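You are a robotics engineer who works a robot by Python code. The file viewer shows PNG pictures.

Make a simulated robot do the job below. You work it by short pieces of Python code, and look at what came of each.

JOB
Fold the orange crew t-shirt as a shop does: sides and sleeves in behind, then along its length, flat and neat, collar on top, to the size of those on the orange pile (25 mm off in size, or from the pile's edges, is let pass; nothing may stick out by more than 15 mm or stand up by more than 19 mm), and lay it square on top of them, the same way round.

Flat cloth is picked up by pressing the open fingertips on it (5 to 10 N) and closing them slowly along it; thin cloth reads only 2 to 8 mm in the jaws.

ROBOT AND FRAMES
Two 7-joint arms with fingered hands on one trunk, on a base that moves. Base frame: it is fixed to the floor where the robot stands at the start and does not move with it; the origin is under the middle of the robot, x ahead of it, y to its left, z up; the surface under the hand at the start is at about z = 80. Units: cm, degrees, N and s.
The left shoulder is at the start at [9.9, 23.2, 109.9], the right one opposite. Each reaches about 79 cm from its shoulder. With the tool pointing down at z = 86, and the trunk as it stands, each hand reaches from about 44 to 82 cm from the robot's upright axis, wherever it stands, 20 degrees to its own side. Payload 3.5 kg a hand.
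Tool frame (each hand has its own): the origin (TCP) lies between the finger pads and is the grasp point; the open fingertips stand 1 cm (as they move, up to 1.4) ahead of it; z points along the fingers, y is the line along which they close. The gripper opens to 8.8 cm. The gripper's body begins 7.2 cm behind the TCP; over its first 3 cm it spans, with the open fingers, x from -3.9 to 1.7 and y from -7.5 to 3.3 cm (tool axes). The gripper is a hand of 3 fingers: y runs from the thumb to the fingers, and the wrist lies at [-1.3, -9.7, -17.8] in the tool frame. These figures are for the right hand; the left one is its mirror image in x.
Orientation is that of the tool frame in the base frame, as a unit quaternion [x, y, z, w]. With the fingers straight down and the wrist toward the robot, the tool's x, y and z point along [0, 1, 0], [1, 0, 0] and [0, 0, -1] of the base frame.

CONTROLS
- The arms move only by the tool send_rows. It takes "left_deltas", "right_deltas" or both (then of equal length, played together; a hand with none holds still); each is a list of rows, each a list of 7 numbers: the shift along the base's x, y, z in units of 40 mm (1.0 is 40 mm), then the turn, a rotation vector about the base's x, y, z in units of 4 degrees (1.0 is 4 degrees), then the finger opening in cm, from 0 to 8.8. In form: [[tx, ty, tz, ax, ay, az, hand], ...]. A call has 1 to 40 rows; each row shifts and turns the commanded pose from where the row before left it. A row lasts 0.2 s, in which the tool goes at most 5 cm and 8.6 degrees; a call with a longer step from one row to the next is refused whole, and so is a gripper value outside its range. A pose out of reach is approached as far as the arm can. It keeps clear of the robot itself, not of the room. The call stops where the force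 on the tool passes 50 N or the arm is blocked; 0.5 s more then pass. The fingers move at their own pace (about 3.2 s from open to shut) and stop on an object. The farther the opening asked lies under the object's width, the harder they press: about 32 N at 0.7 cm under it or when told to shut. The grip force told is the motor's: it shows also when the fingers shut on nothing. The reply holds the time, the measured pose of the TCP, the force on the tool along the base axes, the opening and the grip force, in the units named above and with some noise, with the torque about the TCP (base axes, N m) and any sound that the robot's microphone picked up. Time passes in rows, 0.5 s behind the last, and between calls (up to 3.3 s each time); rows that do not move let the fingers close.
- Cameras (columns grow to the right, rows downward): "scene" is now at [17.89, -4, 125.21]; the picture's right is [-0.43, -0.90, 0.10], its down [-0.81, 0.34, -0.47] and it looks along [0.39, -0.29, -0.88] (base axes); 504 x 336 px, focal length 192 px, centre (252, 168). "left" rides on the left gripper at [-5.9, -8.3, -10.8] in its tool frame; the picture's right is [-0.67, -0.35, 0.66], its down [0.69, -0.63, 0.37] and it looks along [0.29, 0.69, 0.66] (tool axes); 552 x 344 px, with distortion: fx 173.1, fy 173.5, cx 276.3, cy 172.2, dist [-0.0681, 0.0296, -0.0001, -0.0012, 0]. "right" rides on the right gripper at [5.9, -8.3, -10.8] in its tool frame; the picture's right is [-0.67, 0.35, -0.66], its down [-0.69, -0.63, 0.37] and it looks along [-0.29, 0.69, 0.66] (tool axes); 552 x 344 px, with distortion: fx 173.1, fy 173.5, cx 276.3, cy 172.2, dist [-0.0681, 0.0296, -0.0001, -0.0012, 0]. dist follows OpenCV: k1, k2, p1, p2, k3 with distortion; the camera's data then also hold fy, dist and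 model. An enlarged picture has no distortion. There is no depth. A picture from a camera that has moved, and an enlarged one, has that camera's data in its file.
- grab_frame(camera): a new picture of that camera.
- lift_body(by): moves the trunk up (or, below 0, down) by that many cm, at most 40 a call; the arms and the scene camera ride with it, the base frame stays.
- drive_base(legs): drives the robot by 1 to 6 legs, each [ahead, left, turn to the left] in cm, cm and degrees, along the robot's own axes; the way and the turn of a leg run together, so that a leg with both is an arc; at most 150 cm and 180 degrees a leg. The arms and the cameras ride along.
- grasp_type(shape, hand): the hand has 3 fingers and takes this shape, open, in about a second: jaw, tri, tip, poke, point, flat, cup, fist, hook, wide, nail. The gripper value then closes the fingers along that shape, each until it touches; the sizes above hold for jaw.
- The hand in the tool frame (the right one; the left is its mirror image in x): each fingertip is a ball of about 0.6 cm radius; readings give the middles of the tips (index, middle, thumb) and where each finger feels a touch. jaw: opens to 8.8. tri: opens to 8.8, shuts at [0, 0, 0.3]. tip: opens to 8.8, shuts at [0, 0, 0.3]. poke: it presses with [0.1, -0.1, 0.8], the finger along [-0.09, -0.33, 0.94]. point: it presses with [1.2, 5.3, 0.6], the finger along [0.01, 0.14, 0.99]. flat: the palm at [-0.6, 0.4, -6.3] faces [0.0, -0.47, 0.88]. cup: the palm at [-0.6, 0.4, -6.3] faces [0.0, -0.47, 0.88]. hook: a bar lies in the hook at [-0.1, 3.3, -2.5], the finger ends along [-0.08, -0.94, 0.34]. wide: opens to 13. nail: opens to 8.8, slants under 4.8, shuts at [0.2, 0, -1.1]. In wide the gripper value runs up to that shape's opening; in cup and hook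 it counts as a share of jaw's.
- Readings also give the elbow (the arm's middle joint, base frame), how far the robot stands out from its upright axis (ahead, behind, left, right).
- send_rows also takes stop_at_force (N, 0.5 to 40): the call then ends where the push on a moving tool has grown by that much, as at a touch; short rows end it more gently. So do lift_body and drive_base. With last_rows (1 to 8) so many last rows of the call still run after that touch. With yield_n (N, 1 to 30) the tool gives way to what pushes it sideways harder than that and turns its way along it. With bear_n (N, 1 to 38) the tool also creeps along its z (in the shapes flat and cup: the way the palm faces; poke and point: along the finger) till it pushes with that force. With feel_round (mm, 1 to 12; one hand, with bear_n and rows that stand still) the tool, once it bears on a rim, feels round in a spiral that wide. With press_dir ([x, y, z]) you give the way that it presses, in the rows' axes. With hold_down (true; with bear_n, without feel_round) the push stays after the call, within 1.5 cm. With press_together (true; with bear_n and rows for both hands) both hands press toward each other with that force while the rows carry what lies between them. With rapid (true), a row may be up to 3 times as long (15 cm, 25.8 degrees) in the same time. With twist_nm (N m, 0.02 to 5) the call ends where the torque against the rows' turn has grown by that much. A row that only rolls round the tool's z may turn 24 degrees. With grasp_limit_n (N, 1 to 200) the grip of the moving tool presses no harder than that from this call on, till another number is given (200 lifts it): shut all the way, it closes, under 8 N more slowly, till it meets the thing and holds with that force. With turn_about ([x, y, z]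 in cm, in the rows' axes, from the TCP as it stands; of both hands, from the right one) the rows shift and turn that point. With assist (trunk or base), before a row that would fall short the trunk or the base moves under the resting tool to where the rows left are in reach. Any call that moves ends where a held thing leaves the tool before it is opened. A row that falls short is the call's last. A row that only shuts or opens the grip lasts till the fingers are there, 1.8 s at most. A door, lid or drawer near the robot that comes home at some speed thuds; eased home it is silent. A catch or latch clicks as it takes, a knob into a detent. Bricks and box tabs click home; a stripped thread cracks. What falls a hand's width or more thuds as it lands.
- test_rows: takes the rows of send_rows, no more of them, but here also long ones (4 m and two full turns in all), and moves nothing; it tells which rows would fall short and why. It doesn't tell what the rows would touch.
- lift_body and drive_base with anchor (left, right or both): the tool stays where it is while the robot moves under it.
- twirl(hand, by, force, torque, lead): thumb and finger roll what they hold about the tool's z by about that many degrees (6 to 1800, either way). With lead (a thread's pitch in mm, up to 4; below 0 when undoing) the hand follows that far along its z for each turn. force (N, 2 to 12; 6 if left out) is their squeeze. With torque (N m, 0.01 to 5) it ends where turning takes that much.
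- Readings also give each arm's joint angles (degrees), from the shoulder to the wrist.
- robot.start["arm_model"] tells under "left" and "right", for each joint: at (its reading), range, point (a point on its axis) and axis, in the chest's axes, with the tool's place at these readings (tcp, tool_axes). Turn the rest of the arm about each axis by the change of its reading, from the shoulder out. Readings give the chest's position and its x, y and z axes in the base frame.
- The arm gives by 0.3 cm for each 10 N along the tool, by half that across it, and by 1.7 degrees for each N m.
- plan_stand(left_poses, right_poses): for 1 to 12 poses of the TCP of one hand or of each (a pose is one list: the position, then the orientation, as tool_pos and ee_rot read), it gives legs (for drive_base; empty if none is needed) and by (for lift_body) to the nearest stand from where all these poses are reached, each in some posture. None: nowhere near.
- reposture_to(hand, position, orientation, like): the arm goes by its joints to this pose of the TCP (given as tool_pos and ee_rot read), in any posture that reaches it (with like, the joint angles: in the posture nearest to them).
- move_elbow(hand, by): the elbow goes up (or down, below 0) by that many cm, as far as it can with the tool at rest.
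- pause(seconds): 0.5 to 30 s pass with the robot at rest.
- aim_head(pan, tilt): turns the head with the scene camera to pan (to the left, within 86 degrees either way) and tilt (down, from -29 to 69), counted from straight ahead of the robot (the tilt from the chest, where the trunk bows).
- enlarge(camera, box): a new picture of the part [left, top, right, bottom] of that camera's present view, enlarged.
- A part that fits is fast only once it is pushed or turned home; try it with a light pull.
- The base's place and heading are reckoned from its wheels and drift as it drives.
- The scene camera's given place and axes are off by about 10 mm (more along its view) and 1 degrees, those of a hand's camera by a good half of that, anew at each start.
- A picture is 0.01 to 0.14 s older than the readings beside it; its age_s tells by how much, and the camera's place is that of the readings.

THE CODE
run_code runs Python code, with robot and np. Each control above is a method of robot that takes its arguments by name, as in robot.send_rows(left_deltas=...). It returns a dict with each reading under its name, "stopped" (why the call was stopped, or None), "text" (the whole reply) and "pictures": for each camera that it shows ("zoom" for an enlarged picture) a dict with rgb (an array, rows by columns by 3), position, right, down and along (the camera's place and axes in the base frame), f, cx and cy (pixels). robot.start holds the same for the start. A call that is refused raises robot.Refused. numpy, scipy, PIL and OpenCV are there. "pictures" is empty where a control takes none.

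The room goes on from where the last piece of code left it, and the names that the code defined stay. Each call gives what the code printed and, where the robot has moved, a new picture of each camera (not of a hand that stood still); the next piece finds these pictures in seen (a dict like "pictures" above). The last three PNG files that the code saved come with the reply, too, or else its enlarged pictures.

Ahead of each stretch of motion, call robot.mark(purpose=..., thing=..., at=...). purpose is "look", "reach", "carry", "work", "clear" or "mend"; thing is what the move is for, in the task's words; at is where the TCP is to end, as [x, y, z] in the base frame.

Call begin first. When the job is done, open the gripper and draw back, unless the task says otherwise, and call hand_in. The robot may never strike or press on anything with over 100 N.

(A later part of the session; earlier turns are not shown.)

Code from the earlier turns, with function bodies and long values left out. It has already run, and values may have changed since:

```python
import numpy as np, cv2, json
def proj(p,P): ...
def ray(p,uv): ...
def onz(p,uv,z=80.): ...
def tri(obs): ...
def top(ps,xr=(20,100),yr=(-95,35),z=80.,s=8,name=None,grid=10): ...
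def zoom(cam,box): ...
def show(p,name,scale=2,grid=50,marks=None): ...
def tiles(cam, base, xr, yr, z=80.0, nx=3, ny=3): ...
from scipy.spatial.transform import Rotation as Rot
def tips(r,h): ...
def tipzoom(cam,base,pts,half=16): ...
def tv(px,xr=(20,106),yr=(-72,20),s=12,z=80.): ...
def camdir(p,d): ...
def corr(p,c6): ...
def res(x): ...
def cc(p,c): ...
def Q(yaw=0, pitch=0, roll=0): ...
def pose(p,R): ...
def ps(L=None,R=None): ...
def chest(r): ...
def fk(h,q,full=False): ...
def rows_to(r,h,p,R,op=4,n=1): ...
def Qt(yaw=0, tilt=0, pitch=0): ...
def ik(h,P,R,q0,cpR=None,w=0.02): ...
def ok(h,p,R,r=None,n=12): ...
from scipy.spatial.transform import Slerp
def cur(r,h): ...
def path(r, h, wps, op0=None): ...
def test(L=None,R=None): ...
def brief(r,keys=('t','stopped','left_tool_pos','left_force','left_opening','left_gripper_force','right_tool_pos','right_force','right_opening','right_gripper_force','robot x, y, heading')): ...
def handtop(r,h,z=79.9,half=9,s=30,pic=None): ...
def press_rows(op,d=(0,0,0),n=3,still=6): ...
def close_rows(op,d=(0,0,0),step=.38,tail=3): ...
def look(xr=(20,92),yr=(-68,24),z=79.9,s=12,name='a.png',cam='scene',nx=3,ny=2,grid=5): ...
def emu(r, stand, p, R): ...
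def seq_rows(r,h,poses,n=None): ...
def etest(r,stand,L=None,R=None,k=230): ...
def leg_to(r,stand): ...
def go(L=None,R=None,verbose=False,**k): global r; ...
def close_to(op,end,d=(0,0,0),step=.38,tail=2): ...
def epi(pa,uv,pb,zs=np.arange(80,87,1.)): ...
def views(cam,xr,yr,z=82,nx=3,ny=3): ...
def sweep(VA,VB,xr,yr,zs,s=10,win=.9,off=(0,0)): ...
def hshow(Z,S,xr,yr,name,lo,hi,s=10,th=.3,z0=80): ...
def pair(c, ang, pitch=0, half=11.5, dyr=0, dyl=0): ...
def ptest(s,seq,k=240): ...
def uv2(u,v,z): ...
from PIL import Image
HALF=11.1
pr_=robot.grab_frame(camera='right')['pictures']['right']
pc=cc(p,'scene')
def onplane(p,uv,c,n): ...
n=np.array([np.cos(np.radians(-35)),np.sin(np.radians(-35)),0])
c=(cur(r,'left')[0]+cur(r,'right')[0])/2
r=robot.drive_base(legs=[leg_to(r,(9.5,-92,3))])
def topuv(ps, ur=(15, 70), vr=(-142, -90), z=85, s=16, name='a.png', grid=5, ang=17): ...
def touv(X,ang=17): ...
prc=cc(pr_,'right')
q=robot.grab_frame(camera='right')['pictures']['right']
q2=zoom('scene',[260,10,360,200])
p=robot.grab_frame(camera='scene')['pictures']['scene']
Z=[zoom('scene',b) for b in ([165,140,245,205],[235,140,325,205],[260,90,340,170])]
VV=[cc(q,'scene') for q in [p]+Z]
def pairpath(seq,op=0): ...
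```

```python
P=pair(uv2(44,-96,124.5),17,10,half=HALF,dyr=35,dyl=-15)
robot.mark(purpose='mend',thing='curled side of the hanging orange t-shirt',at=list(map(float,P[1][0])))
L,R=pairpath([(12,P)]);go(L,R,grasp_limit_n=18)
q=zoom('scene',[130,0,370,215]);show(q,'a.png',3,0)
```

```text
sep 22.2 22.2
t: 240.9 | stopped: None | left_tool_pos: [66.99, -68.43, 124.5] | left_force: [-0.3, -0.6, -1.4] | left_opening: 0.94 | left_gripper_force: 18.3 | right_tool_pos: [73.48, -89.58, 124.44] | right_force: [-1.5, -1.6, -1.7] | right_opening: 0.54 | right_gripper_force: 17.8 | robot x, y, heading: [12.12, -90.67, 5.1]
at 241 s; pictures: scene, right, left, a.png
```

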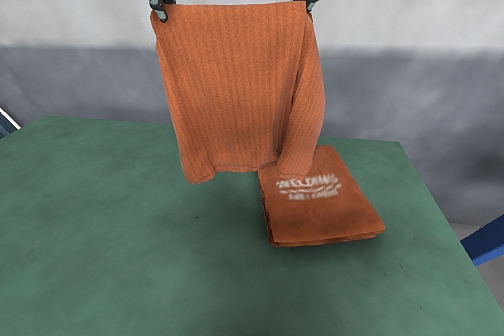

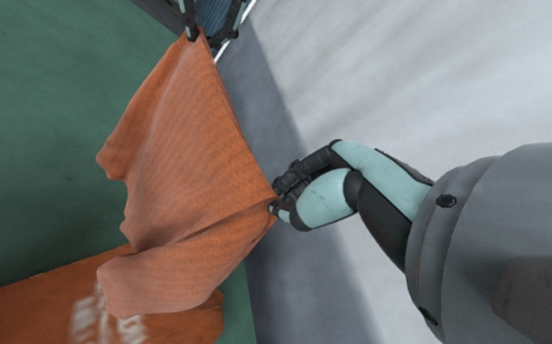

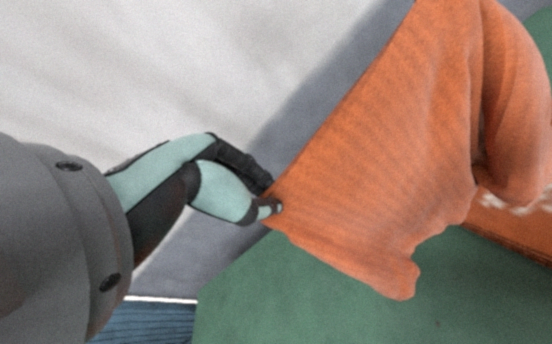

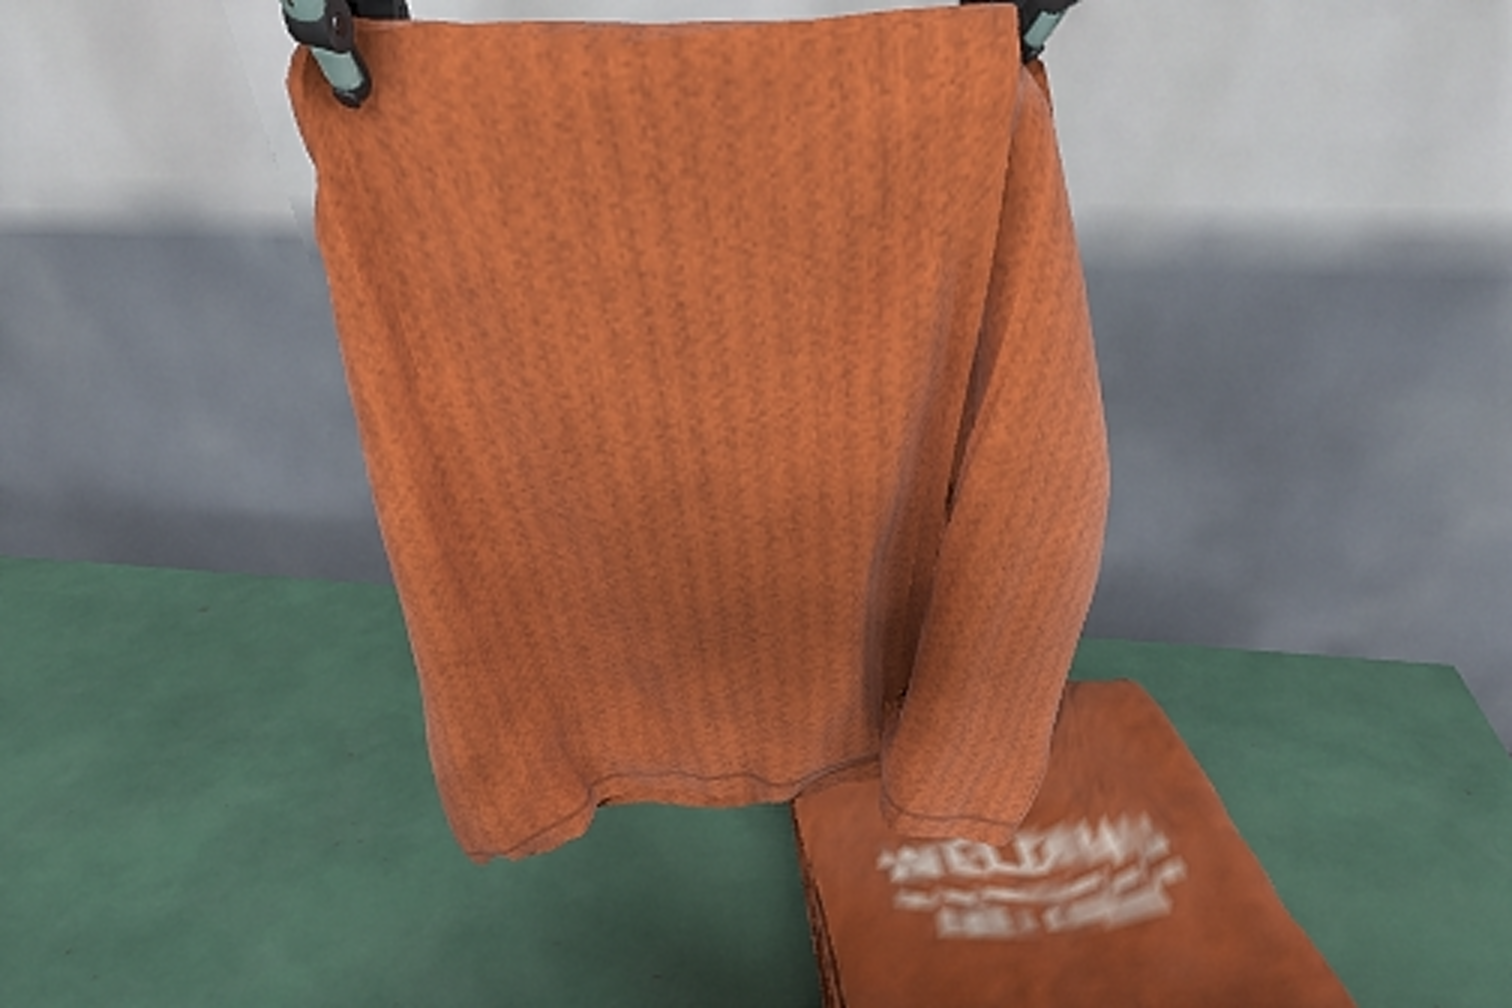

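```python
S0=robot.grab_frame(camera='scene')['pictures']['scene'];R0=robot.grab_frame(camera='right')['pictures']['right'];L0=robot.grab_frame(camera='left')['pictures']['left']
Zs=zoom('scene',[165,70,345,195]);Zr=zoom('right',[70,130,300,335]);Zl=zoom('left',[370,0,552,310])
show(Zs,'a.png',2,50);show(Zr,'b.png',2,50);show(Zl,'c.png',2,50)
```

```text
at 241 s; pictures: a.png, b.png, c.png
```

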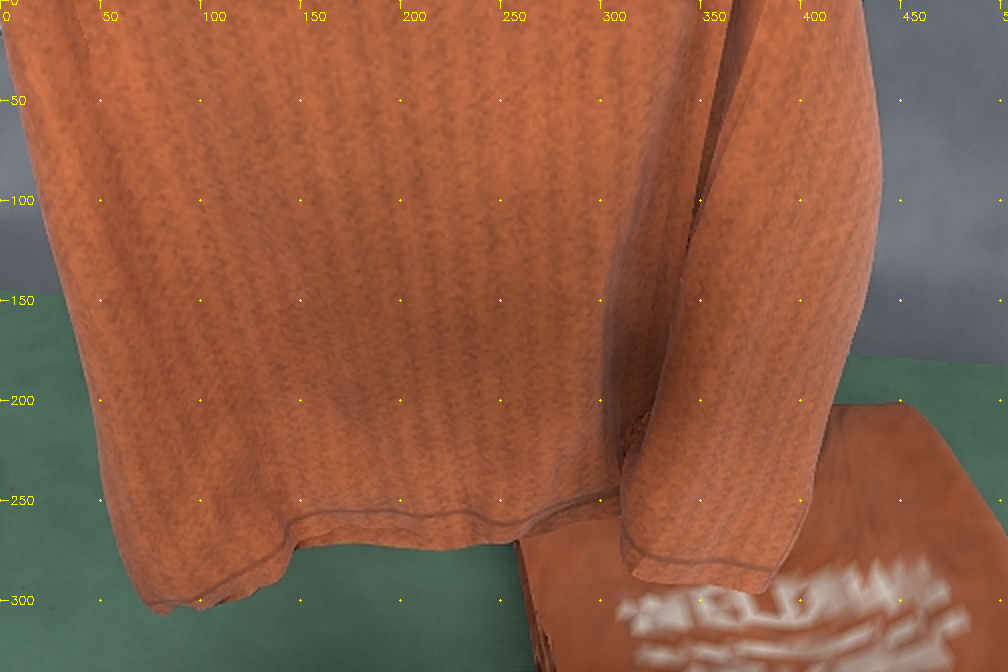

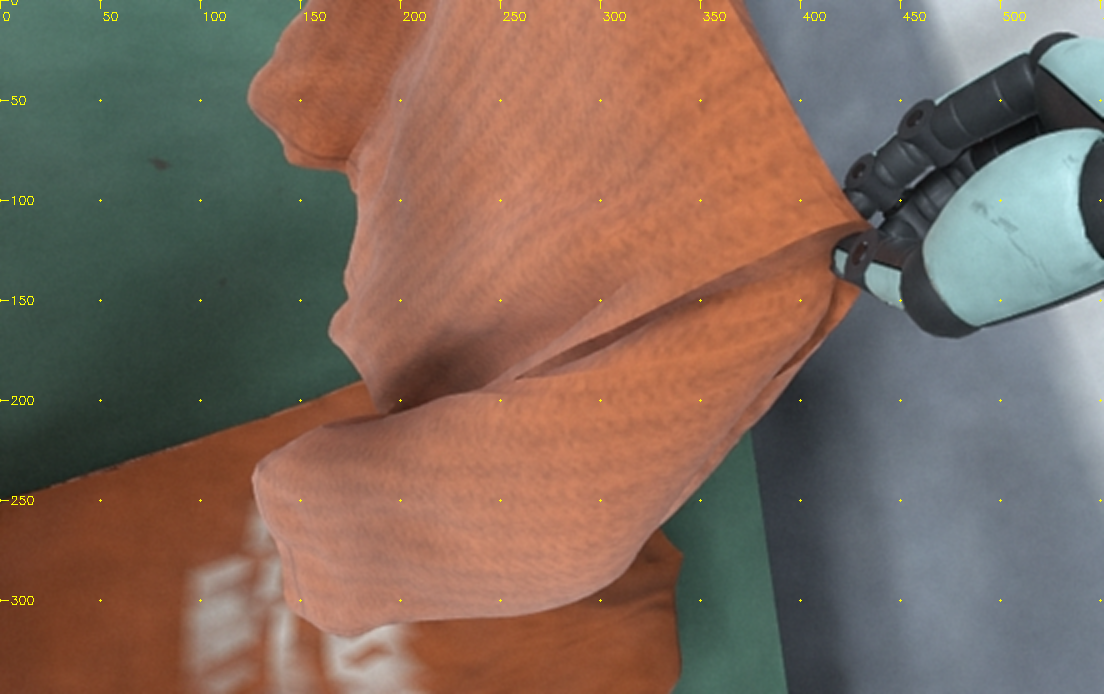

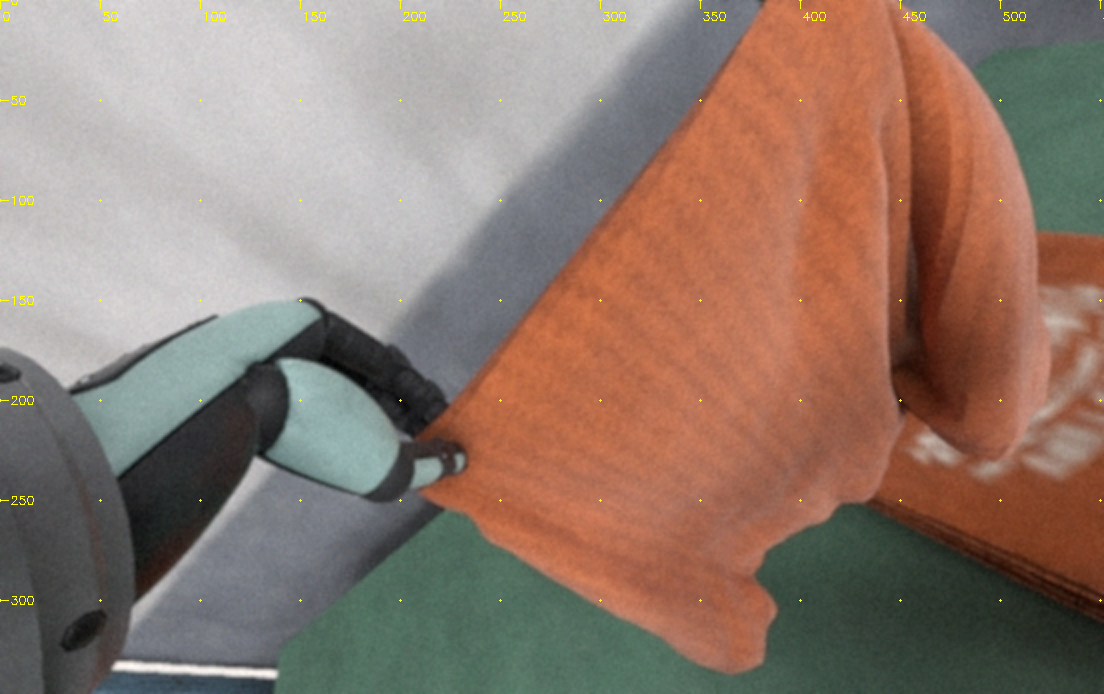

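```python
cs,cr,cl=cc(Zs,'scene'),cc(Zr,'right'),cc(Zl,'left')
cm=touv((cur(r,'left')[0]+cur(r,'right')[0])/2);print('mid',cm.round(1))
def rel(obs,name):
    X,e=tri(obs);print(name,(touv(X)-cm).round(1),'z',X[2].round(1),e)
rel([(cs,(80,307)),(cr,(126,50))],'hem L tip')
rel([(cs,(80,307)),(cl,(367,336))],'hem L tip (l)')
rel([(cs,(141,289)),(cr,(144,81))],'hem L step')
rel([(cs,(257,271)),(cr,(165,166))],'hem mid R')
rel([(cs,(257,271)),(cl,(433,250))],'hem mid R (l)')
rel([(cs,(317,288)),(cr,(127,238))],'H')
rel([(cs,(317,288)),(cl,(492,230))],'H (l)')
rel([(cs,(382,296)),(cr,(148,302))],'S')
rel([(cs,(382,296)),(cr,(172,317))],'S2')
rel([(cs,(440,90)),(cr,(305,290))],'bulge')
rel([(cs,(440,90)),(cr,(320,272))],'bulge2')
rel([(cs,(432,150)),(cr,(280,304))],'bulge3')
```

```text
mid [ 44.1 -96.1 124.5]
hem L tip [ -4.4  14.8 -34.5] z 90.0 [0.38, 0.38]
hem L tip (l) [ -3.8  15.5 -34.8] z 89.7 [0.25, 0.25]
hem L step [ -3.9   9.1 -33.1] z 91.4 [0.07, 0.07]
hem mid R [ -4.   -2.1 -32.1] z 92.3 [0.24, 0.24]
hem mid R (l) [ -3.6  -1.9 -32.8] z 91.6 [0.5, 0.5]
H [ -7.4  -7.6 -32. ] z 92.5 [0.17, 0.17]
H (l) [ -6.8  -7.5 -32.6] z 91.9 [0.18, 0.18]
S [ -6.7 -14.1 -34.8] z 89.7 [0.25, 0.25]
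S2 [ -4.5 -16.2 -37.9] z 86.6 [0.47, 0.47]
bulge [ -1.  -17.9 -16.4] z 108.0 [0.09, 0.09]
bulge2 [  0.4 -18.1 -17. ] z 107.5 [0.64, 0.64]
bulge3 [ -0.6 -18.9 -22.5] z 102.0 [0.07, 0.07]
at 241 s; pictures: none, as the robot has not moved
```

```python
for u in (63,65,67):
  for pit,dyr in [(50,10),(60,10),(60,25),(70,15)]:
    L,R=pairpath([(14,pair(uv2(u-3,-113,123.5),17,pit-8,half=HALF,dyr=dyr)),(19,pair(uv2(u,-114,121),17,pit,half=HALF,dyr=dyr)),(23,pair(uv2(u,-114,117),17,pit,half=HALF,dyr=dyr))]);print(u,pit,dyr,[l[:260] for l in robot.test_rows(left_deltas=L,right_deltas=R)['text'].split('\n') if 'fingertips' not in l])
# wall: the line where its grey band ends, seen from the head and the right hand
s=cc(S0,'scene');rr=cc(R0,'right')
def band(p,uvs):
    d=[ray(p,uv) for uv in uvs];nn=np.cross(d[0],d[1]);return nn/np.linalg.norm(nn),p['position']
n1,p1=band(s,[(60,54),(440,55)]);n2,p2=band(rr,[(250,20),(375,330)])
print(n1.round(3),n2.round(3),p1,p2)
for x in (105,110,115,120,130,140):
    print(x,[round(float(p_[2]-(n_[0]*(x-p_[0])+n_[1]*(-95-p_[1]))/n_[2]),1) for n_,p_ in((n1,p1),(n2,p2))])
print(onz(s,(400,142),79.8),onz(s,(42,116),79.8))
```

```text
sep 22.1 22.2
63 50 10 ['every row is in reach']
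sep 22.1 22.2
63 60 10 ['every row is in reach']
sep 22.1 22.2
63 60 25 ['right hand would fall short: row 17, 18 (row 17: the arm is stretched; short by 0.8 cm and 1.0 degrees; another posture of the arm reaches the last pose; with assist the robot looks for a place from which the rows are in reach)']
sep 22.1 22.2
63 70 15 ['every row is in reach']
sep 22.1 22.2
65 50 10 ['right hand would fall short: row 16 (row 16: the arm is stretched; short by 1.0 cm and 2.0 degrees; another posture of the arm reaches the last pose; with assist the robot looks for a place from which the rows are in reach)']
sep 22.1 22.2
65 60 10 ['every row is in reach']
sep 22.1 22.2
65 60 25 ['right hand would fall short: row 13, 14, 15, 16, 17 (row 13: the arm is stretched; short by 0.9 cm and 1.0 degrees; the last pose is in reach with the trunk moved by -10.0 cm; with assist the robot looks for a place from which the rows are in reach)']
sep 22.1 22.2
65 70 15 ['every row is in reach']
sep 22.1 22.2
67 50 10 ['left hand would fall short: row 17 (row 17: the arm is stretched; short by 1.0 cm and 1.0 degrees; another posture of the arm reaches the last pose; with assist the robot looks for a place from which the rows are in reach)', 'right hand would fall short: row 12, 13, 15, 16 (row 12: the arm is stretched; short by 1.6 cm and 2.0 degrees; no clear posture reaches the last pose from here; it does with the base 10.0 cm ahead and 0.0 to the left; with assist the robot looks for a place f']
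sep 22.1 22.2
67 60 10 ['right hand would fall short: row 15, 16, 17, 18 (row 15: the arm is stretched; short by 0.4 cm and 1.0 degrees; the last pose is in reach with the trunk moved by -5.0 cm; with assist the robot looks for a place from which the rows are in reach)']
sep 22.1 22.2
67 60 25 ['right hand would fall short: row 11, 12, 13, 14, 15, 16, 17 (row 11: the arm is stretched; short by 0.9 cm and 1.0 degrees; no clear posture reaches the last pose from here; it does with the base 10.0 cm ahead and 0.0 to the left; with assist the robot looks f']
sep 22.1 22.2
67 70 15 ['right hand would fall short: row 16, 17, 18 (row 16: the arm is stretched; short by 1.0 cm and 2.0 degrees; the last pose is in reach with the trunk moved by -5.0 cm; with assist the robot looks for a place from which the rows are in reach)']
[-0.246 -0.017 -0.969] [-0.394 -0.006 -0.919] [ 32.41241535 -87.6799614  128.09173787] [ 61.99554401 -94.2349706  133.97369589]
105 [109.8, 115.6]
110 [108.5, 113.4]
115 [107.3, 111.3]
120 [106.0, 109.1]
130 [103.5, 104.9]
140 [100.9, 100.6]
[ 103.36248338 -135.20990384   79.8       ] [102.3400663   34.78671114  79.8       ]
at 241 s; pictures: scene
```

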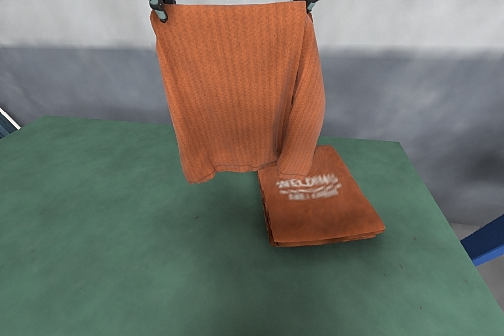

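```python
VC=-114.0
def layseq(pe,dyr=10,dyl=0):
    P=lambda u,z,p,a=dyr,b=dyl:pair(uv2(u,VC,z),17,p,half=HALF,dyr=a,dyl=b)
    return [(8,pair(uv2(60,-111,124),17,48,half=HALF,dyr=15)),(11,P(65,121,60)),(13,P(64.5,117.5,60)),(17,P(55,113.5,60)),(21,P(45,106,58)),(25,P(36,97,(58+pe)/2)),(28,P(30,90,pe)),(30,P(27.3,87.3,pe)),(32,P(24.3,86.5,pe)),(35,P(19,87,pe))]
for pe,dyr,dyl in [(60,10,0),(50,10,0),(40,10,0),(60,10,-15),(50,10,-15),(60,20,-25),(50,20,-25)]:
    L,R=pairpath(layseq(pe,dyr,dyl));print(pe,dyr,dyl,[l[:300] for l in robot.test_rows(left_deltas=L,right_deltas=R)['text'].split('\n') if 'fingertips' not in l])
```

```text
sep 22.1 22.2
60 10 0 ['every row is in reach']
sep 22.1 22.2
50 10 0 ['every row is in reach']
sep 22.1 22.2
40 10 0 ['every row is in reach']
sep 22.1 22.2
60 10 -15 ['every row is in reach']
sep 22.1 22.2
50 10 -15 ['every row is in reach']
Traceback (most recent call last):
  File "code108", line 6, in <module>
    L,R=pairpath(layseq(pe,dyr,dyl));print(pe,dyr,dyl,[l[:300] for l in robot.test_rows(left_deltas=L,right_deltas=R)['text'].split('\n') if 'fingertips' not in l])
        ~~~~~~~~^^^^^^^^^^^^^^^^^^^^
  File "code103", line 2, in pairpath
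    L=path(r,'left',[(k,*q[0],op) for k,q in seq],op);R=path(r,'right',[(k,*q[1],op) for k,q in seq],op)
  File "code12", line 21, in path
    m=np.array(rows);assert np.linalg.norm(m[:,:3],axis=1).max()<=1.24 and np.linalg.norm(m[:,3:6],axis=1).max()<=2.14,(np.linalg.norm(m[:,:3],axis=1).max()*4,np.linalg.norm(m[:,3:6],axis=1).max()*4)
                            ^^^^^^^^^^^^^^^^^^^^^^^^^^^^^^^^^^^^^^^^^^^^^^^^^^^^^^^^^^^^^^^^^^^^^^^^^^^^^^^^^^^^^^^^^^
AssertionError: (np.float64(3.6339006426159908), np.float64(9.229821416104055))
at 241 s; pictures: scene
```

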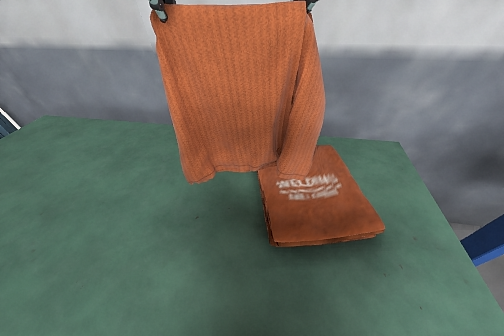

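```python
P=lambda u,z,p,a=10,b=0,v=None:pair(uv2(u,VC if v is None else v,z),17,p,half=HALF,dyr=a,dyl=b)
seq=[(11,pair(uv2(60,-111,124),17,48,half=HALF,dyr=15,dyl=-4)),(16,P(65,121.5,60)),(20,P(65,119,60))]
robot.mark(purpose='carry',thing='folded orange t-shirt',at=list(map(float,seq[-1][1][1][0])))
L,R=pairpath(seq);go(L,R,grasp_limit_n=18)
q=zoom('scene',[230,20,410,200]);show(q,'a.png',3,0)
```

```text
sep 22.1 22.2
t: 246.1 | stopped: None | left_tool_pos: [92.2, -79.33, 119.02] | left_force: [2.8, -0.6, -0.8] | left_opening: 0.72 | left_gripper_force: 18.1 | right_tool_pos: [99.06, -100.78, 119.0] | right_force: [1.3, 1.4, 1.5] | right_opening: 0.54 | right_gripper_force: 18.3 | robot x, y, heading: [12.12, -90.67, 5.1]
at 246 s; pictures: scene, right, left, a.png
```

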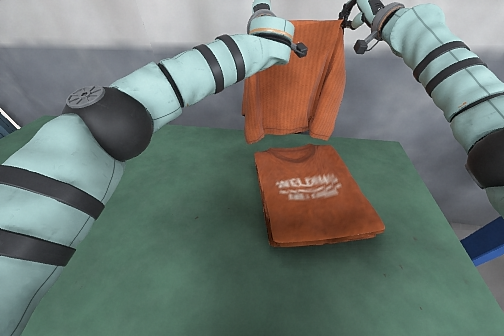

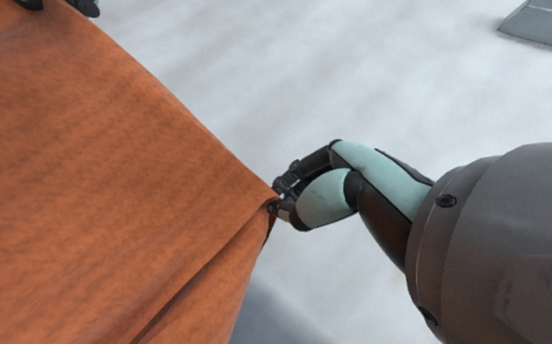

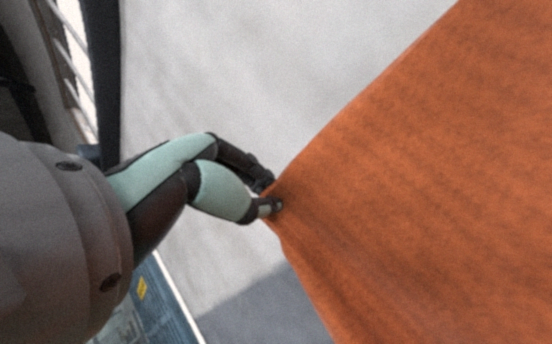

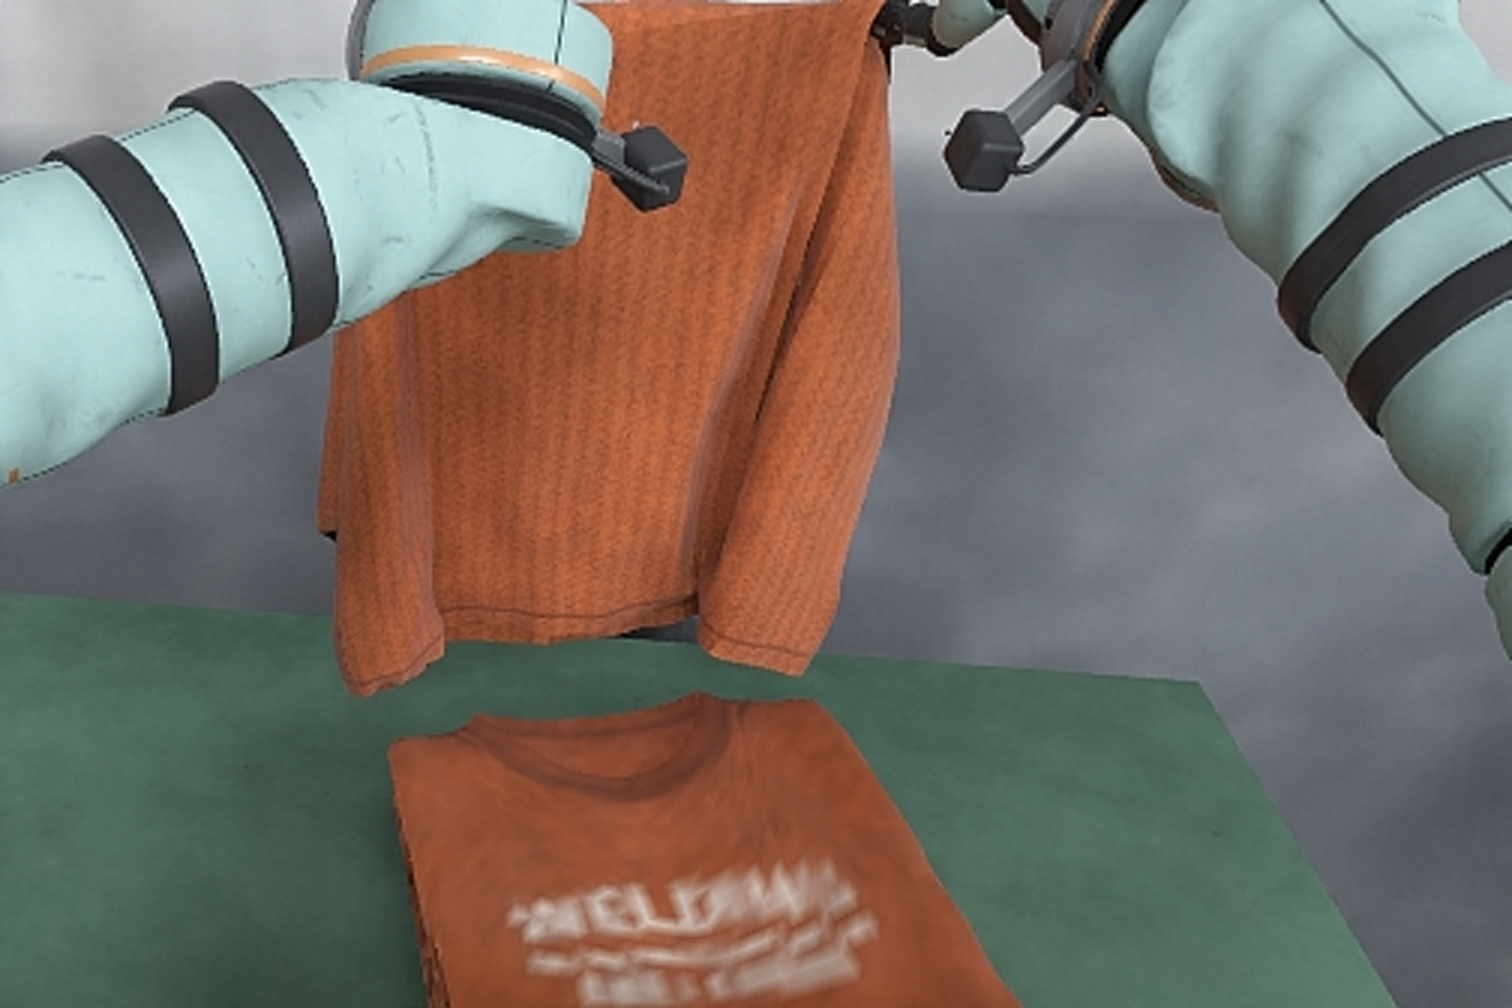

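```python
PILE1=views('scene',(50,100),(-125,-70),z=84,nx=2,ny=2)
topuv(PILE1,z=84.2,name='a.png',ur=(18,72),vr=(-140,-90),s=16)
cq=cc(q,'scene')
for nm,uv in [('L tip',(120,231)),('mid',(180,214)),('H',(234,217)),('S',(267,225)),('collar L',(108,178))]:
    print(nm,[touv(onz(cq,uv,z)).round(1).tolist() for z in (84,85.5,87,89)])
print(r['left_fingertips'],r['right_fingertips'])
zl=zoom('left',[220,140,340,260]);Image.fromarray(zl['rgb']).save('b.png')
```

```text
L tip [[62.4, -99.0, 84.0], [60.4, -98.8, 85.5], [58.5, -98.6, 87.0], [55.9, -98.4, 89.0]]
mid [[66.1, -112.1, 84.0], [64.0, -111.5, 85.5], [62.0, -110.9, 87.0], [59.2, -110.0, 89.0]]
H [[63.3, -122.8, 84.0], [61.3, -121.8, 85.5], [59.3, -120.8, 87.0], [56.7, -119.5, 89.0]]
S [[59.6, -128.4, 84.0], [57.7, -127.2, 85.5], [55.9, -126.0, 87.0], [53.4, -124.4, 89.0]]
collar L [[83.5, -98.6, 84.0], [80.8, -98.5, 85.5], [78.2, -98.3, 87.0], [74.6, -98.1, 89.0]]
[[-0.44, 0.96, 0.28], [0.8, 1.06, 0.44], [0.1, -0.42, 0.18]] [[0.58, 0.52, 0.13], [-0.9, 0.51, 0.13], [0.02, -0.27, 0.0]]
at 247 s; pictures: a.png, b.png
```

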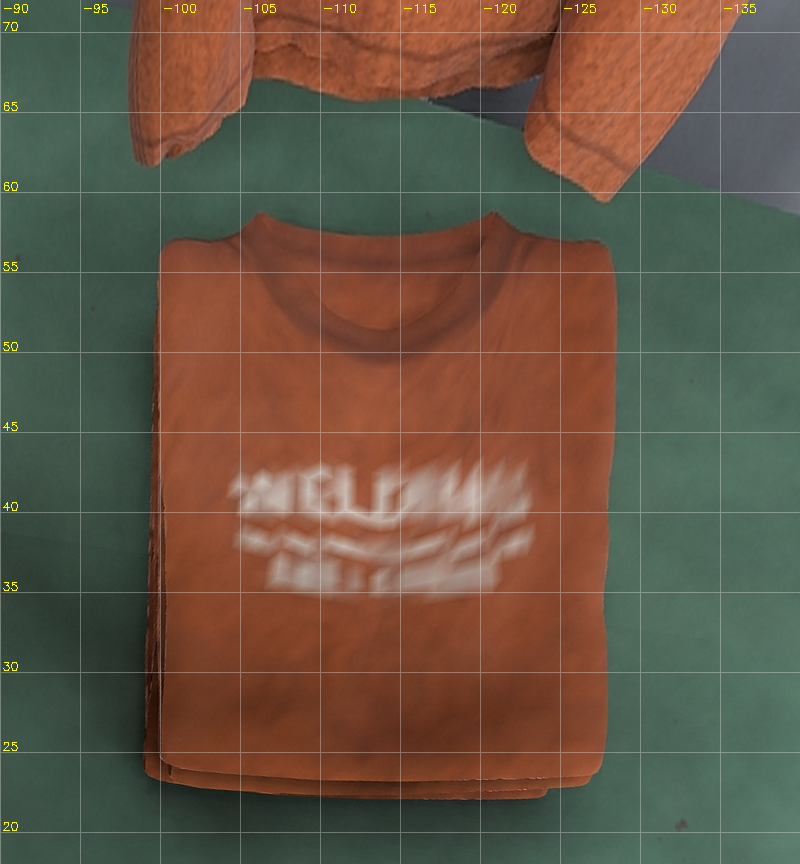

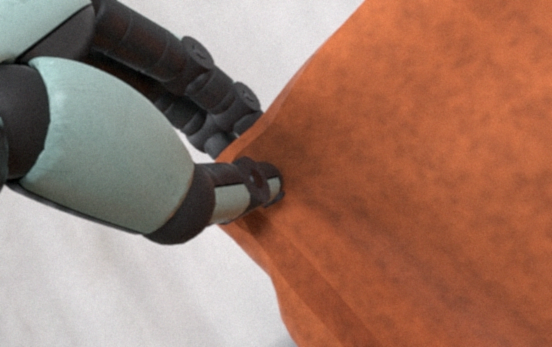

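```python
VC=-114.2
seq=[(3,P(63.5,117,60)),(8,P(55,113,60)),(14,P(45,105.7,58)),(20,P(36,96.8,56)),(25,P(30,90,54)),(29,P(27.5,87.6,52))]
robot.mark(purpose='carry',thing='folded orange t-shirt',at=list(map(float,seq[-1][1][1][0])))
L,R=pairpath(seq);go(L,R,grasp_limit_n=18)
V=views('scene',(50,100),(-125,-70),z=86,nx=2,ny=2)
topuv(V,z=86,name='a.png',ur=(18,72),vr=(-140,-90),s=16)
```

```text
sep 22.1 22.5
t: 253.5 | stopped: stopped in row 27 (left hand): the arm was blocked (forearm on something outside); the commanded pose is now the measured one | left_tool_pos: [58.7, -89.93, 91.2] | left_force: [3.0, 0.3, 0.9] | left_opening: 0.7 | left_gripper_force: 17.3 | right_tool_pos: [64.67, -111.19, 89.77] | right_force: [2.1, 1.5, 1.9] | right_opening: 0.54 | right_gripper_force: 18.0 | robot x, y, heading: [12.11, -90.69, 5.1]
at 254 s; hardest press of base, trunk or arm so far: 40 N; pictures: scene, right, left, a.png
```

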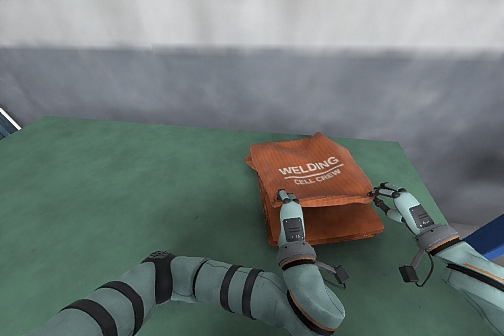

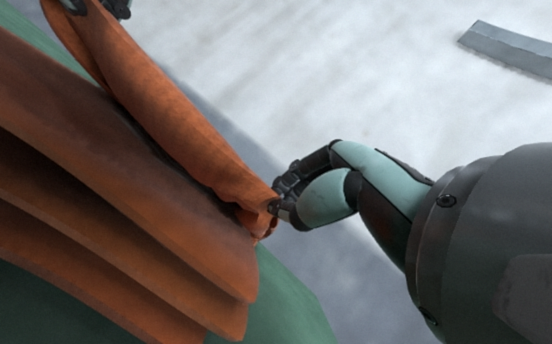

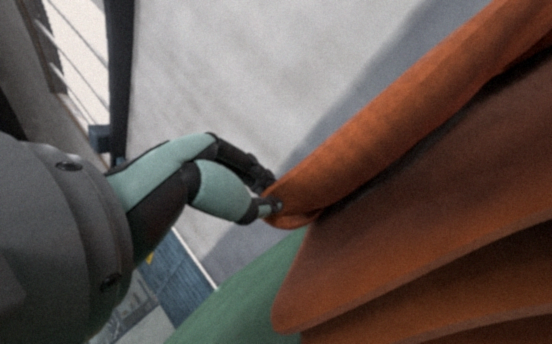

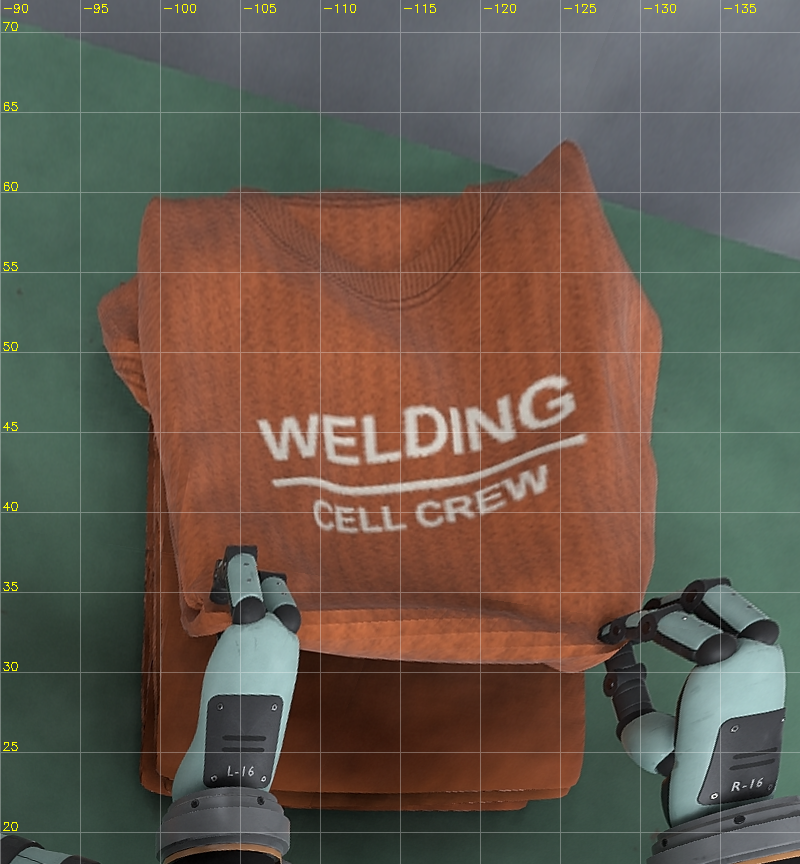

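```python
print(r['text'])
import json
am=robot.start['arm_model'];print(json.dumps(am['left'])[:1500])
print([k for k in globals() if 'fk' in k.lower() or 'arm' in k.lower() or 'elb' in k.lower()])
```

```text
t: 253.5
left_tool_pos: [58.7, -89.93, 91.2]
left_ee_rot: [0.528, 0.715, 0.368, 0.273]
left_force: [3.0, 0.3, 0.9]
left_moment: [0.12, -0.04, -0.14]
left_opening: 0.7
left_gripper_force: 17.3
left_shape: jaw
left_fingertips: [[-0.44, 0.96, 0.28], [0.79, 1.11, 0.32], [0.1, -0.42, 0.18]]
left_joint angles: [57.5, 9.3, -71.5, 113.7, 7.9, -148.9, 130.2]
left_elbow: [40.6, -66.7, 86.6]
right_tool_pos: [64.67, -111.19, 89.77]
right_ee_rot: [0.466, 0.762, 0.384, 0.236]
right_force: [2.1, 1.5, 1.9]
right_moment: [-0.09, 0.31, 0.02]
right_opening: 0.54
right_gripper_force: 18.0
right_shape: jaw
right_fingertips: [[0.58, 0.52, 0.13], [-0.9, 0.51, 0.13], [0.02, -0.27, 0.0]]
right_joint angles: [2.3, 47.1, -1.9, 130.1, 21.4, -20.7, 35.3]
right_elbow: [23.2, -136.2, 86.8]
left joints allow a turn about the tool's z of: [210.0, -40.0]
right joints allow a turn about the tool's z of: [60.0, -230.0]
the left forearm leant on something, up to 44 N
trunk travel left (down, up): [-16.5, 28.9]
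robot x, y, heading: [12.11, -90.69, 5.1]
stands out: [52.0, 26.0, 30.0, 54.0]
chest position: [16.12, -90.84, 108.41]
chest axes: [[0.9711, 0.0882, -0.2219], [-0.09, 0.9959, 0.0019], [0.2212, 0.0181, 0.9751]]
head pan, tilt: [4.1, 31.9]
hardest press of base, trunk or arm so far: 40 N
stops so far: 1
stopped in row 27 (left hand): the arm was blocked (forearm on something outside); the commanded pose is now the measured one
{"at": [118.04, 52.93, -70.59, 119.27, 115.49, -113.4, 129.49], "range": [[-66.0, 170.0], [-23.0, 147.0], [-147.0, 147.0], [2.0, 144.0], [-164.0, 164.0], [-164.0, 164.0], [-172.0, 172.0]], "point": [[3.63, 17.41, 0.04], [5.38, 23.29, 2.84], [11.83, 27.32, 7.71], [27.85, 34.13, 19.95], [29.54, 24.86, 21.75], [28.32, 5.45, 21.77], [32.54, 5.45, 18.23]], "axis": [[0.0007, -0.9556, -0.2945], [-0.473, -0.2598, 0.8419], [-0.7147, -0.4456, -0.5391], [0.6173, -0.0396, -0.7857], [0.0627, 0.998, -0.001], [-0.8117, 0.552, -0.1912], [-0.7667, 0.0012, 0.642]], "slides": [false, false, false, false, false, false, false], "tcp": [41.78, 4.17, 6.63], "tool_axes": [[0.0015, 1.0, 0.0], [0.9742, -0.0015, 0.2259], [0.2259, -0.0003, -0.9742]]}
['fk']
at 254 s; hardest press of base, trunk or arm so far: 40 N; pictures: none, as the robot has not moved
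```

```python
robot.mark(purpose='mend',thing='left elbow off the table',at=list(map(float,r['left_tool_pos'])))
r=robot.move_elbow(hand='left',by=14);print(r['text'])
s1=robot.grab_frame(camera='scene')['pictures']['scene']
show(pc,'a.png',2,50);show(s1,'b.png',2,50)
```

```text
t: 254.7
left_tool_pos: [58.69, -89.84, 91.22]
left_ee_rot: [0.528, 0.714, 0.368, 0.274]
left_force: [2.8, 0.7, 1.2]
left_moment: [0.14, -0.01, -0.22]
left_opening: 0.7
left_gripper_force: 18.2
left_shape: jaw
left_fingertips: [[-0.44, 0.96, 0.28], [0.85, 1.1, 0.34], [0.1, -0.42, 0.18]]
left_joint angles: [61.2, 10.6, -74.1, 113.8, 19.3, -158.0, 141.2]
left_elbow: [42.0, -66.4, 88.1]
left hand out of reach, approached as far as the arm can: row 1
right_tool_pos: [64.64, -111.11, 89.77]
right_ee_rot: [0.466, 0.762, 0.383, 0.236]
right_force: [1.8, 0.7, 2.0]
right_moment: [-0.17, 0.34, 0.15]
right_opening: 0.54
right_gripper_force: 17.7
right_shape: jaw
right_fingertips: [[0.58, 0.52, 0.13], [-0.9, 0.51, 0.13], [0.02, -0.27, 0.0]]
right_joint angles: [2.3, 47.0, -2.0, 130.0, 21.3, -20.7, 35.2]
right_elbow: [23.2, -136.1, 86.9]
trunk travel left (down, up): [-16.5, 28.9]
robot x, y, heading: [12.12, -90.67, 5.1]
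stands out: [52.0, 26.0, 30.0, 54.0]
chest position: [16.09, -90.78, 108.47]
chest axes: [[0.9712, 0.0881, -0.2212], [-0.0901, 0.9959, 0.0014], [0.2204, 0.0185, 0.9752]]
head pan, tilt: [4.1, 31.9]
hardest press of base, trunk or arm so far: 40 N
stops so far: 1
at 255 s; hardest press of base, trunk or arm so far: 40 N; pictures: scene, a.png, b.png
```

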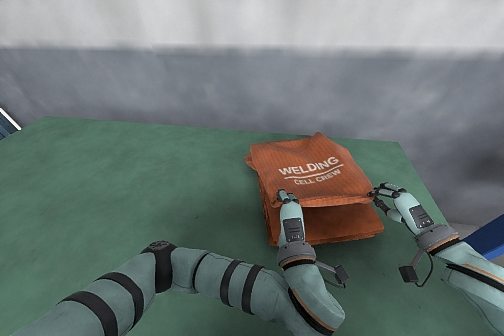

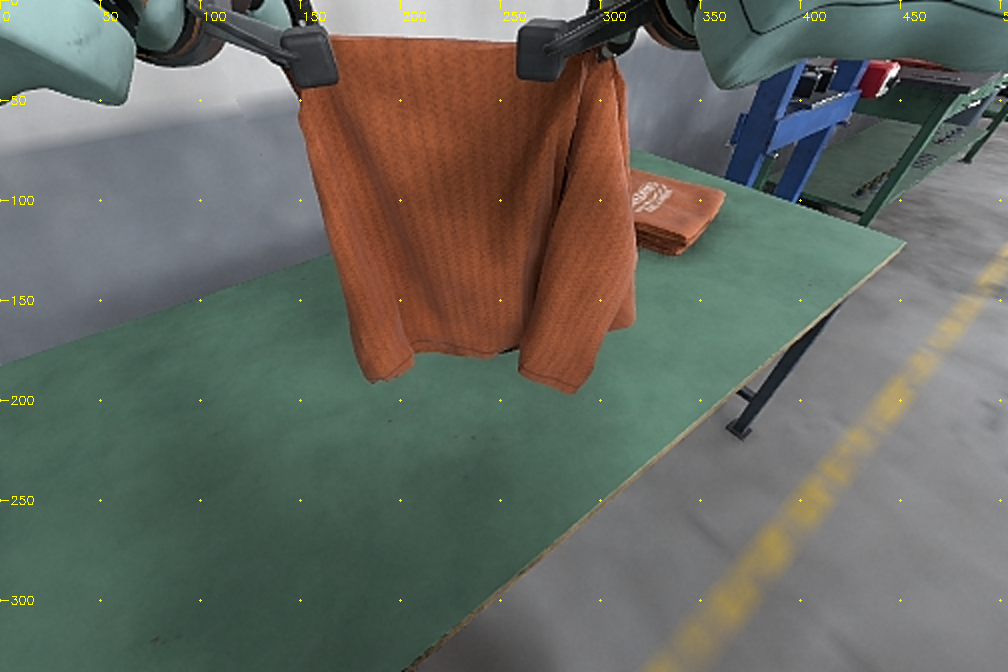

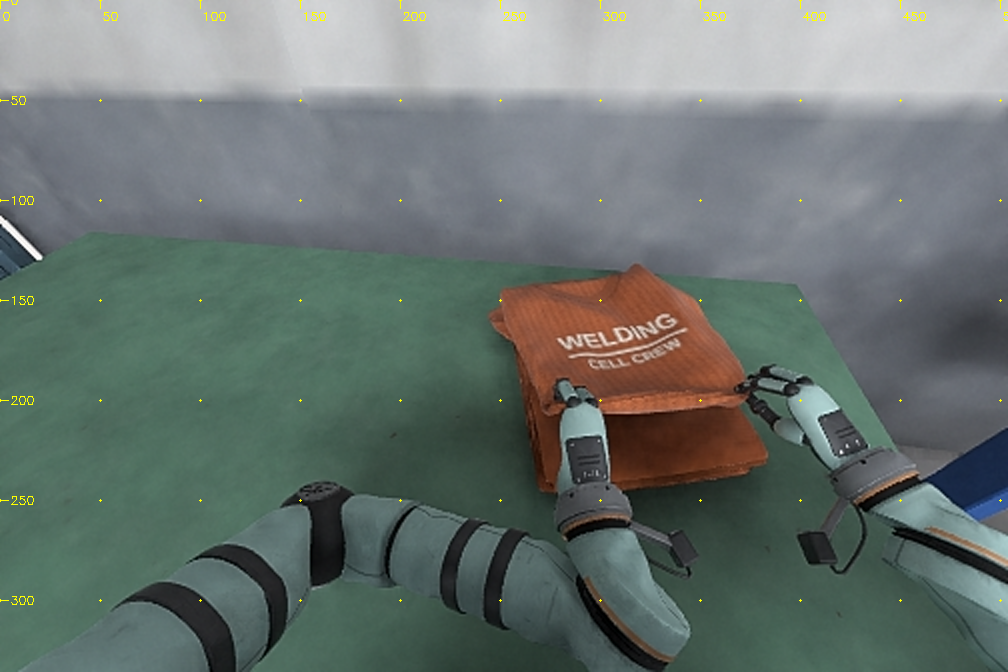

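```python
from scipy.optimize import least_squares
def chain(h,qa):
    m=am[h];pts=[np.array(p,float) for p in m['point']]+[np.array(m['tcp'],float)];axs=[np.array(a,float) for a in m['axis']];Rt=np.array(m['tool_axes'],float).T
    for i in range(7):
        Ri=Rot.from_rotvec(axs[i]/np.linalg.norm(axs[i])*np.radians(qa[i]-m['at'][i])).as_matrix()
        for j in range(i+1,8): pts[j]=pts[i]+Ri@(pts[j]-pts[i])
        for j in range(i+1,7): axs[j]=Ri@axs[j]
        Rt=Ri@Rt
    return np.array(pts),Rt
def world(h,qa,cp,ca):
    pts,Rt=chain(h,qa);A=np.array(ca).T;return np.array(cp)+pts@A.T,A@Rt
for h in('left','right'):
    print(h,world(h,r[h+'_joint angles'],r['chest position'],r['chest axes'])[0].round(1).tolist())
def ik(h,q0,pos,Rg,cp,ca,w=.01):
    lo,hi=np.array(am[h]['range']).T
    def f(qa):
        pts,Rt=world(h,qa,cp,ca);return np.r_[pts[-1]-pos,np.degrees((Rot.from_matrix(Rt)*Rg.inv()).as_rotvec())*.3,w*(qa-q0)]
    s=least_squares(f,np.clip(q0,lo+2.1,hi-2.1),bounds=(lo+2,hi-2));return s.x,np.linalg.norm(s.fun[:6])
def follow(h,q0,poses,cps,ca):
    qa=np.array(q0,float)
    for (pos,Rg),cp in zip(poses,cps):
        qa,e=ik(h,qa,np.array(pos),Rg,cp,ca)
    pts,_=world(h,qa,cp,ca);return qa.round(0),round(e,2),pts[3].round(1),pts[5].round(1)
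for dz in (0,8,14,20):
  for pe in (50,35):
    out=[]
    for k,h in enumerate(('left','right')):
        p0,Ra=cur(r,h);p1,Rb=P(24.3,86.5,pe)[k];ss=np.linspace(0,1,8)[1:]
        poses=[(p0,Ra)]*7+[(p0+(p1-p0)*s,Slerp([0,1],Rot.concatenate([Ra,Rb]))(s)) for s in ss]
        cps=[np.array(r['chest position'])+[0,0,dz*s] for s in ss]+[np.array(r['chest position'])+[0,0,dz]]*7
        print(dz,pe,h,*follow(h,r[h+'_joint angles'],poses,cps,r['chest axes']))
```

```text
left [[18.1, -73.1, 107.7], [19.4, -66.5, 108.3], [26.0, -65.6, 102.3], [41.9, -66.4, 88.1], [42.3, -76.0, 88.7], [38.8, -94.4, 93.8], [44.0, -92.8, 94.0], [58.4, -89.8, 91.5]]
right [[21.2, -107.6, 107.7], [21.9, -114.3, 107.7], [21.4, -121.0, 101.6], [23.2, -136.1, 86.9], [32.0, -132.3, 87.5], [47.0, -121.3, 92.8], [51.9, -118.8, 92.9], [64.3, -111.0, 90.1]]
0 50 left [  51.    5.  -78.  112.   16. -162.  144.] 0.0 [ 37.5 -68.3  84.1] [ 34.  -96.1  90.5]
0 50 right [ -9.  48.  -0. 133.  19. -16.  33.] 0.0 [  17.9 -137.    88.1] [  42.8 -122.9   90.5]
0 35 left [  48.    2.  -68.  117.   26. -162.  137.] 0.0 [ 36.1 -69.6  83.2] [ 35.7 -95.6  95.5]
0 35 right [ -3.  60.  -1. 137.  34. -38.  44.] 0.0 [  22.4 -140.4   92.4] [  44.3 -122.1   95.5]
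8 50 left [  49.    6.  -86.  101.   12. -154.  153.] 0.0 [ 36.4 -67.5  91.3] [ 34.  -96.1  90.5]
8 50 right [ -9.  42.  -8. 121.  11.  -1.  25.] 0.0 [  16.7 -134.5   93.8] [  42.8 -122.9   90.5]
8 35 left [  48.    7.  -78.  108.   23. -152.  147.] 0.0 [ 36.2 -67.2  91.2] [ 35.7 -95.6  95.5]
8 35 right [ -5.  52.  -9. 127.  23. -25.  35.] 0.0 [  20.3 -137.9   96.8] [  44.3 -122.1   95.5]
14 50 left [  48.    5.  -91.   89.   10. -148.  160.] 0.0 [ 35.5 -68.1  96.7] [ 34.  -96.1  90.5]
14 50 right [ -8.  38. -12. 109.   6.  10.  20.] 0.0 [  16.9 -132.7   98.2] [  42.8 -122.9   90.5]
14 35 left [  49.    7.  -84.   98.   21. -144.  153.] 0.0 [ 36.4 -66.9  97.2] [ 35.7 -95.6  95.5]
14 35 right [ -4.  46. -14. 117.  17. -16.  30.] 0.0 [  19.7 -135.9  100.7] [  44.3 -122.1   95.5]
20 50 left [  47.    1.  -96.   75.    8. -140.  166.] 0.0 [ 34.5 -69.9 102.2] [ 34.  -96.1  90.5]
20 50 right [ -5.  34. -15.  96.   1.  21.  15.] 0.0 [  17.9 -130.7  102.6] [  42.8 -122.9   90.5]
20 35 left [  49.    5.  -91.   87.   19. -136.  158.] 0.0 [ 36.2 -67.9 103.2] [ 35.7 -95.6  95.5]
20 35 right [ -3.  41. -18. 106.  11.  -5.  25.] 0.0 [  19.8 -133.8  104.7] [  44.3 -122.1   95.5]
at 255 s; hardest press of base, trunk or arm so far: 40 N; pictures: none, as the robot has not moved
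```

```python
VA=views('scene',(50,100),(-125,-70),z=86,nx=3,ny=2)
robot.mark(purpose='mend',thing='elbows off the table',at=list(map(float,r['left_tool_pos'])))
r=robot.lift_body(by=14,anchor='both');print(r['text'])
VB=views('scene',(50,100),(-125,-70),z=86,nx=3,ny=2)
topuv(VB,z=86,name='a.png',ur=(18,72),vr=(-140,-90),s=16)
```

```text
t: 262.2
left_tool_pos: [58.66, -89.88, 91.14]
left_ee_rot: [0.529, 0.715, 0.367, 0.274]
left_force: [1.8, -0.3, 0.9]
left_moment: [0.18, -0.16, -0.27]
left_opening: 0.7
left_gripper_force: 18.5
left_shape: jaw
left_fingertips: [[-0.44, 0.96, 0.28], [0.85, 1.1, 0.34], [0.1, -0.42, 0.18]]
left_joint angles: [57.1, 10.5, -86.4, 96.5, 17.9, -145.7, 154.2]
left_elbow: [39.0, -66.1, 98.5]
right_tool_pos: [64.62, -111.12, 89.71]
right_ee_rot: [0.466, 0.761, 0.385, 0.235]
right_force: [2.8, 0.2, 0.9]
right_moment: [-0.01, 0.15, 0.19]
right_opening: 0.54
right_gripper_force: 17.5
right_shape: jaw
right_fingertips: [[0.58, 0.52, 0.13], [-0.9, 0.51, 0.13], [0.02, -0.27, 0.0]]
right_joint angles: [0.9, 39.7, -13.0, 110.0, 13.0, -2.3, 24.8]
right_elbow: [21.0, -133.1, 93.8]
trunk travel left (down, up): [-25.5, 20.0]
robot x, y, heading: [12.12, -90.68, 5.1]
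stands out: [52.0, 26.0, 31.0, 50.0]
chest position: [12.67, -91.09, 117.81]
chest axes: [[0.99, 0.0896, -0.1092], [-0.09, 0.9959, 0.0013], [0.1089, 0.0086, 0.994]]
head pan, tilt: [4.1, 31.9]
hardest press of base, trunk or arm so far: 40 N
stops so far: 2
stopped: the arm was blocked (the scanner: something stands in the trunk's way); the commanded pose is now the measured one
at 262 s; hardest press of base, trunk or arm so far: 40 N; pictures: scene, a.png
```

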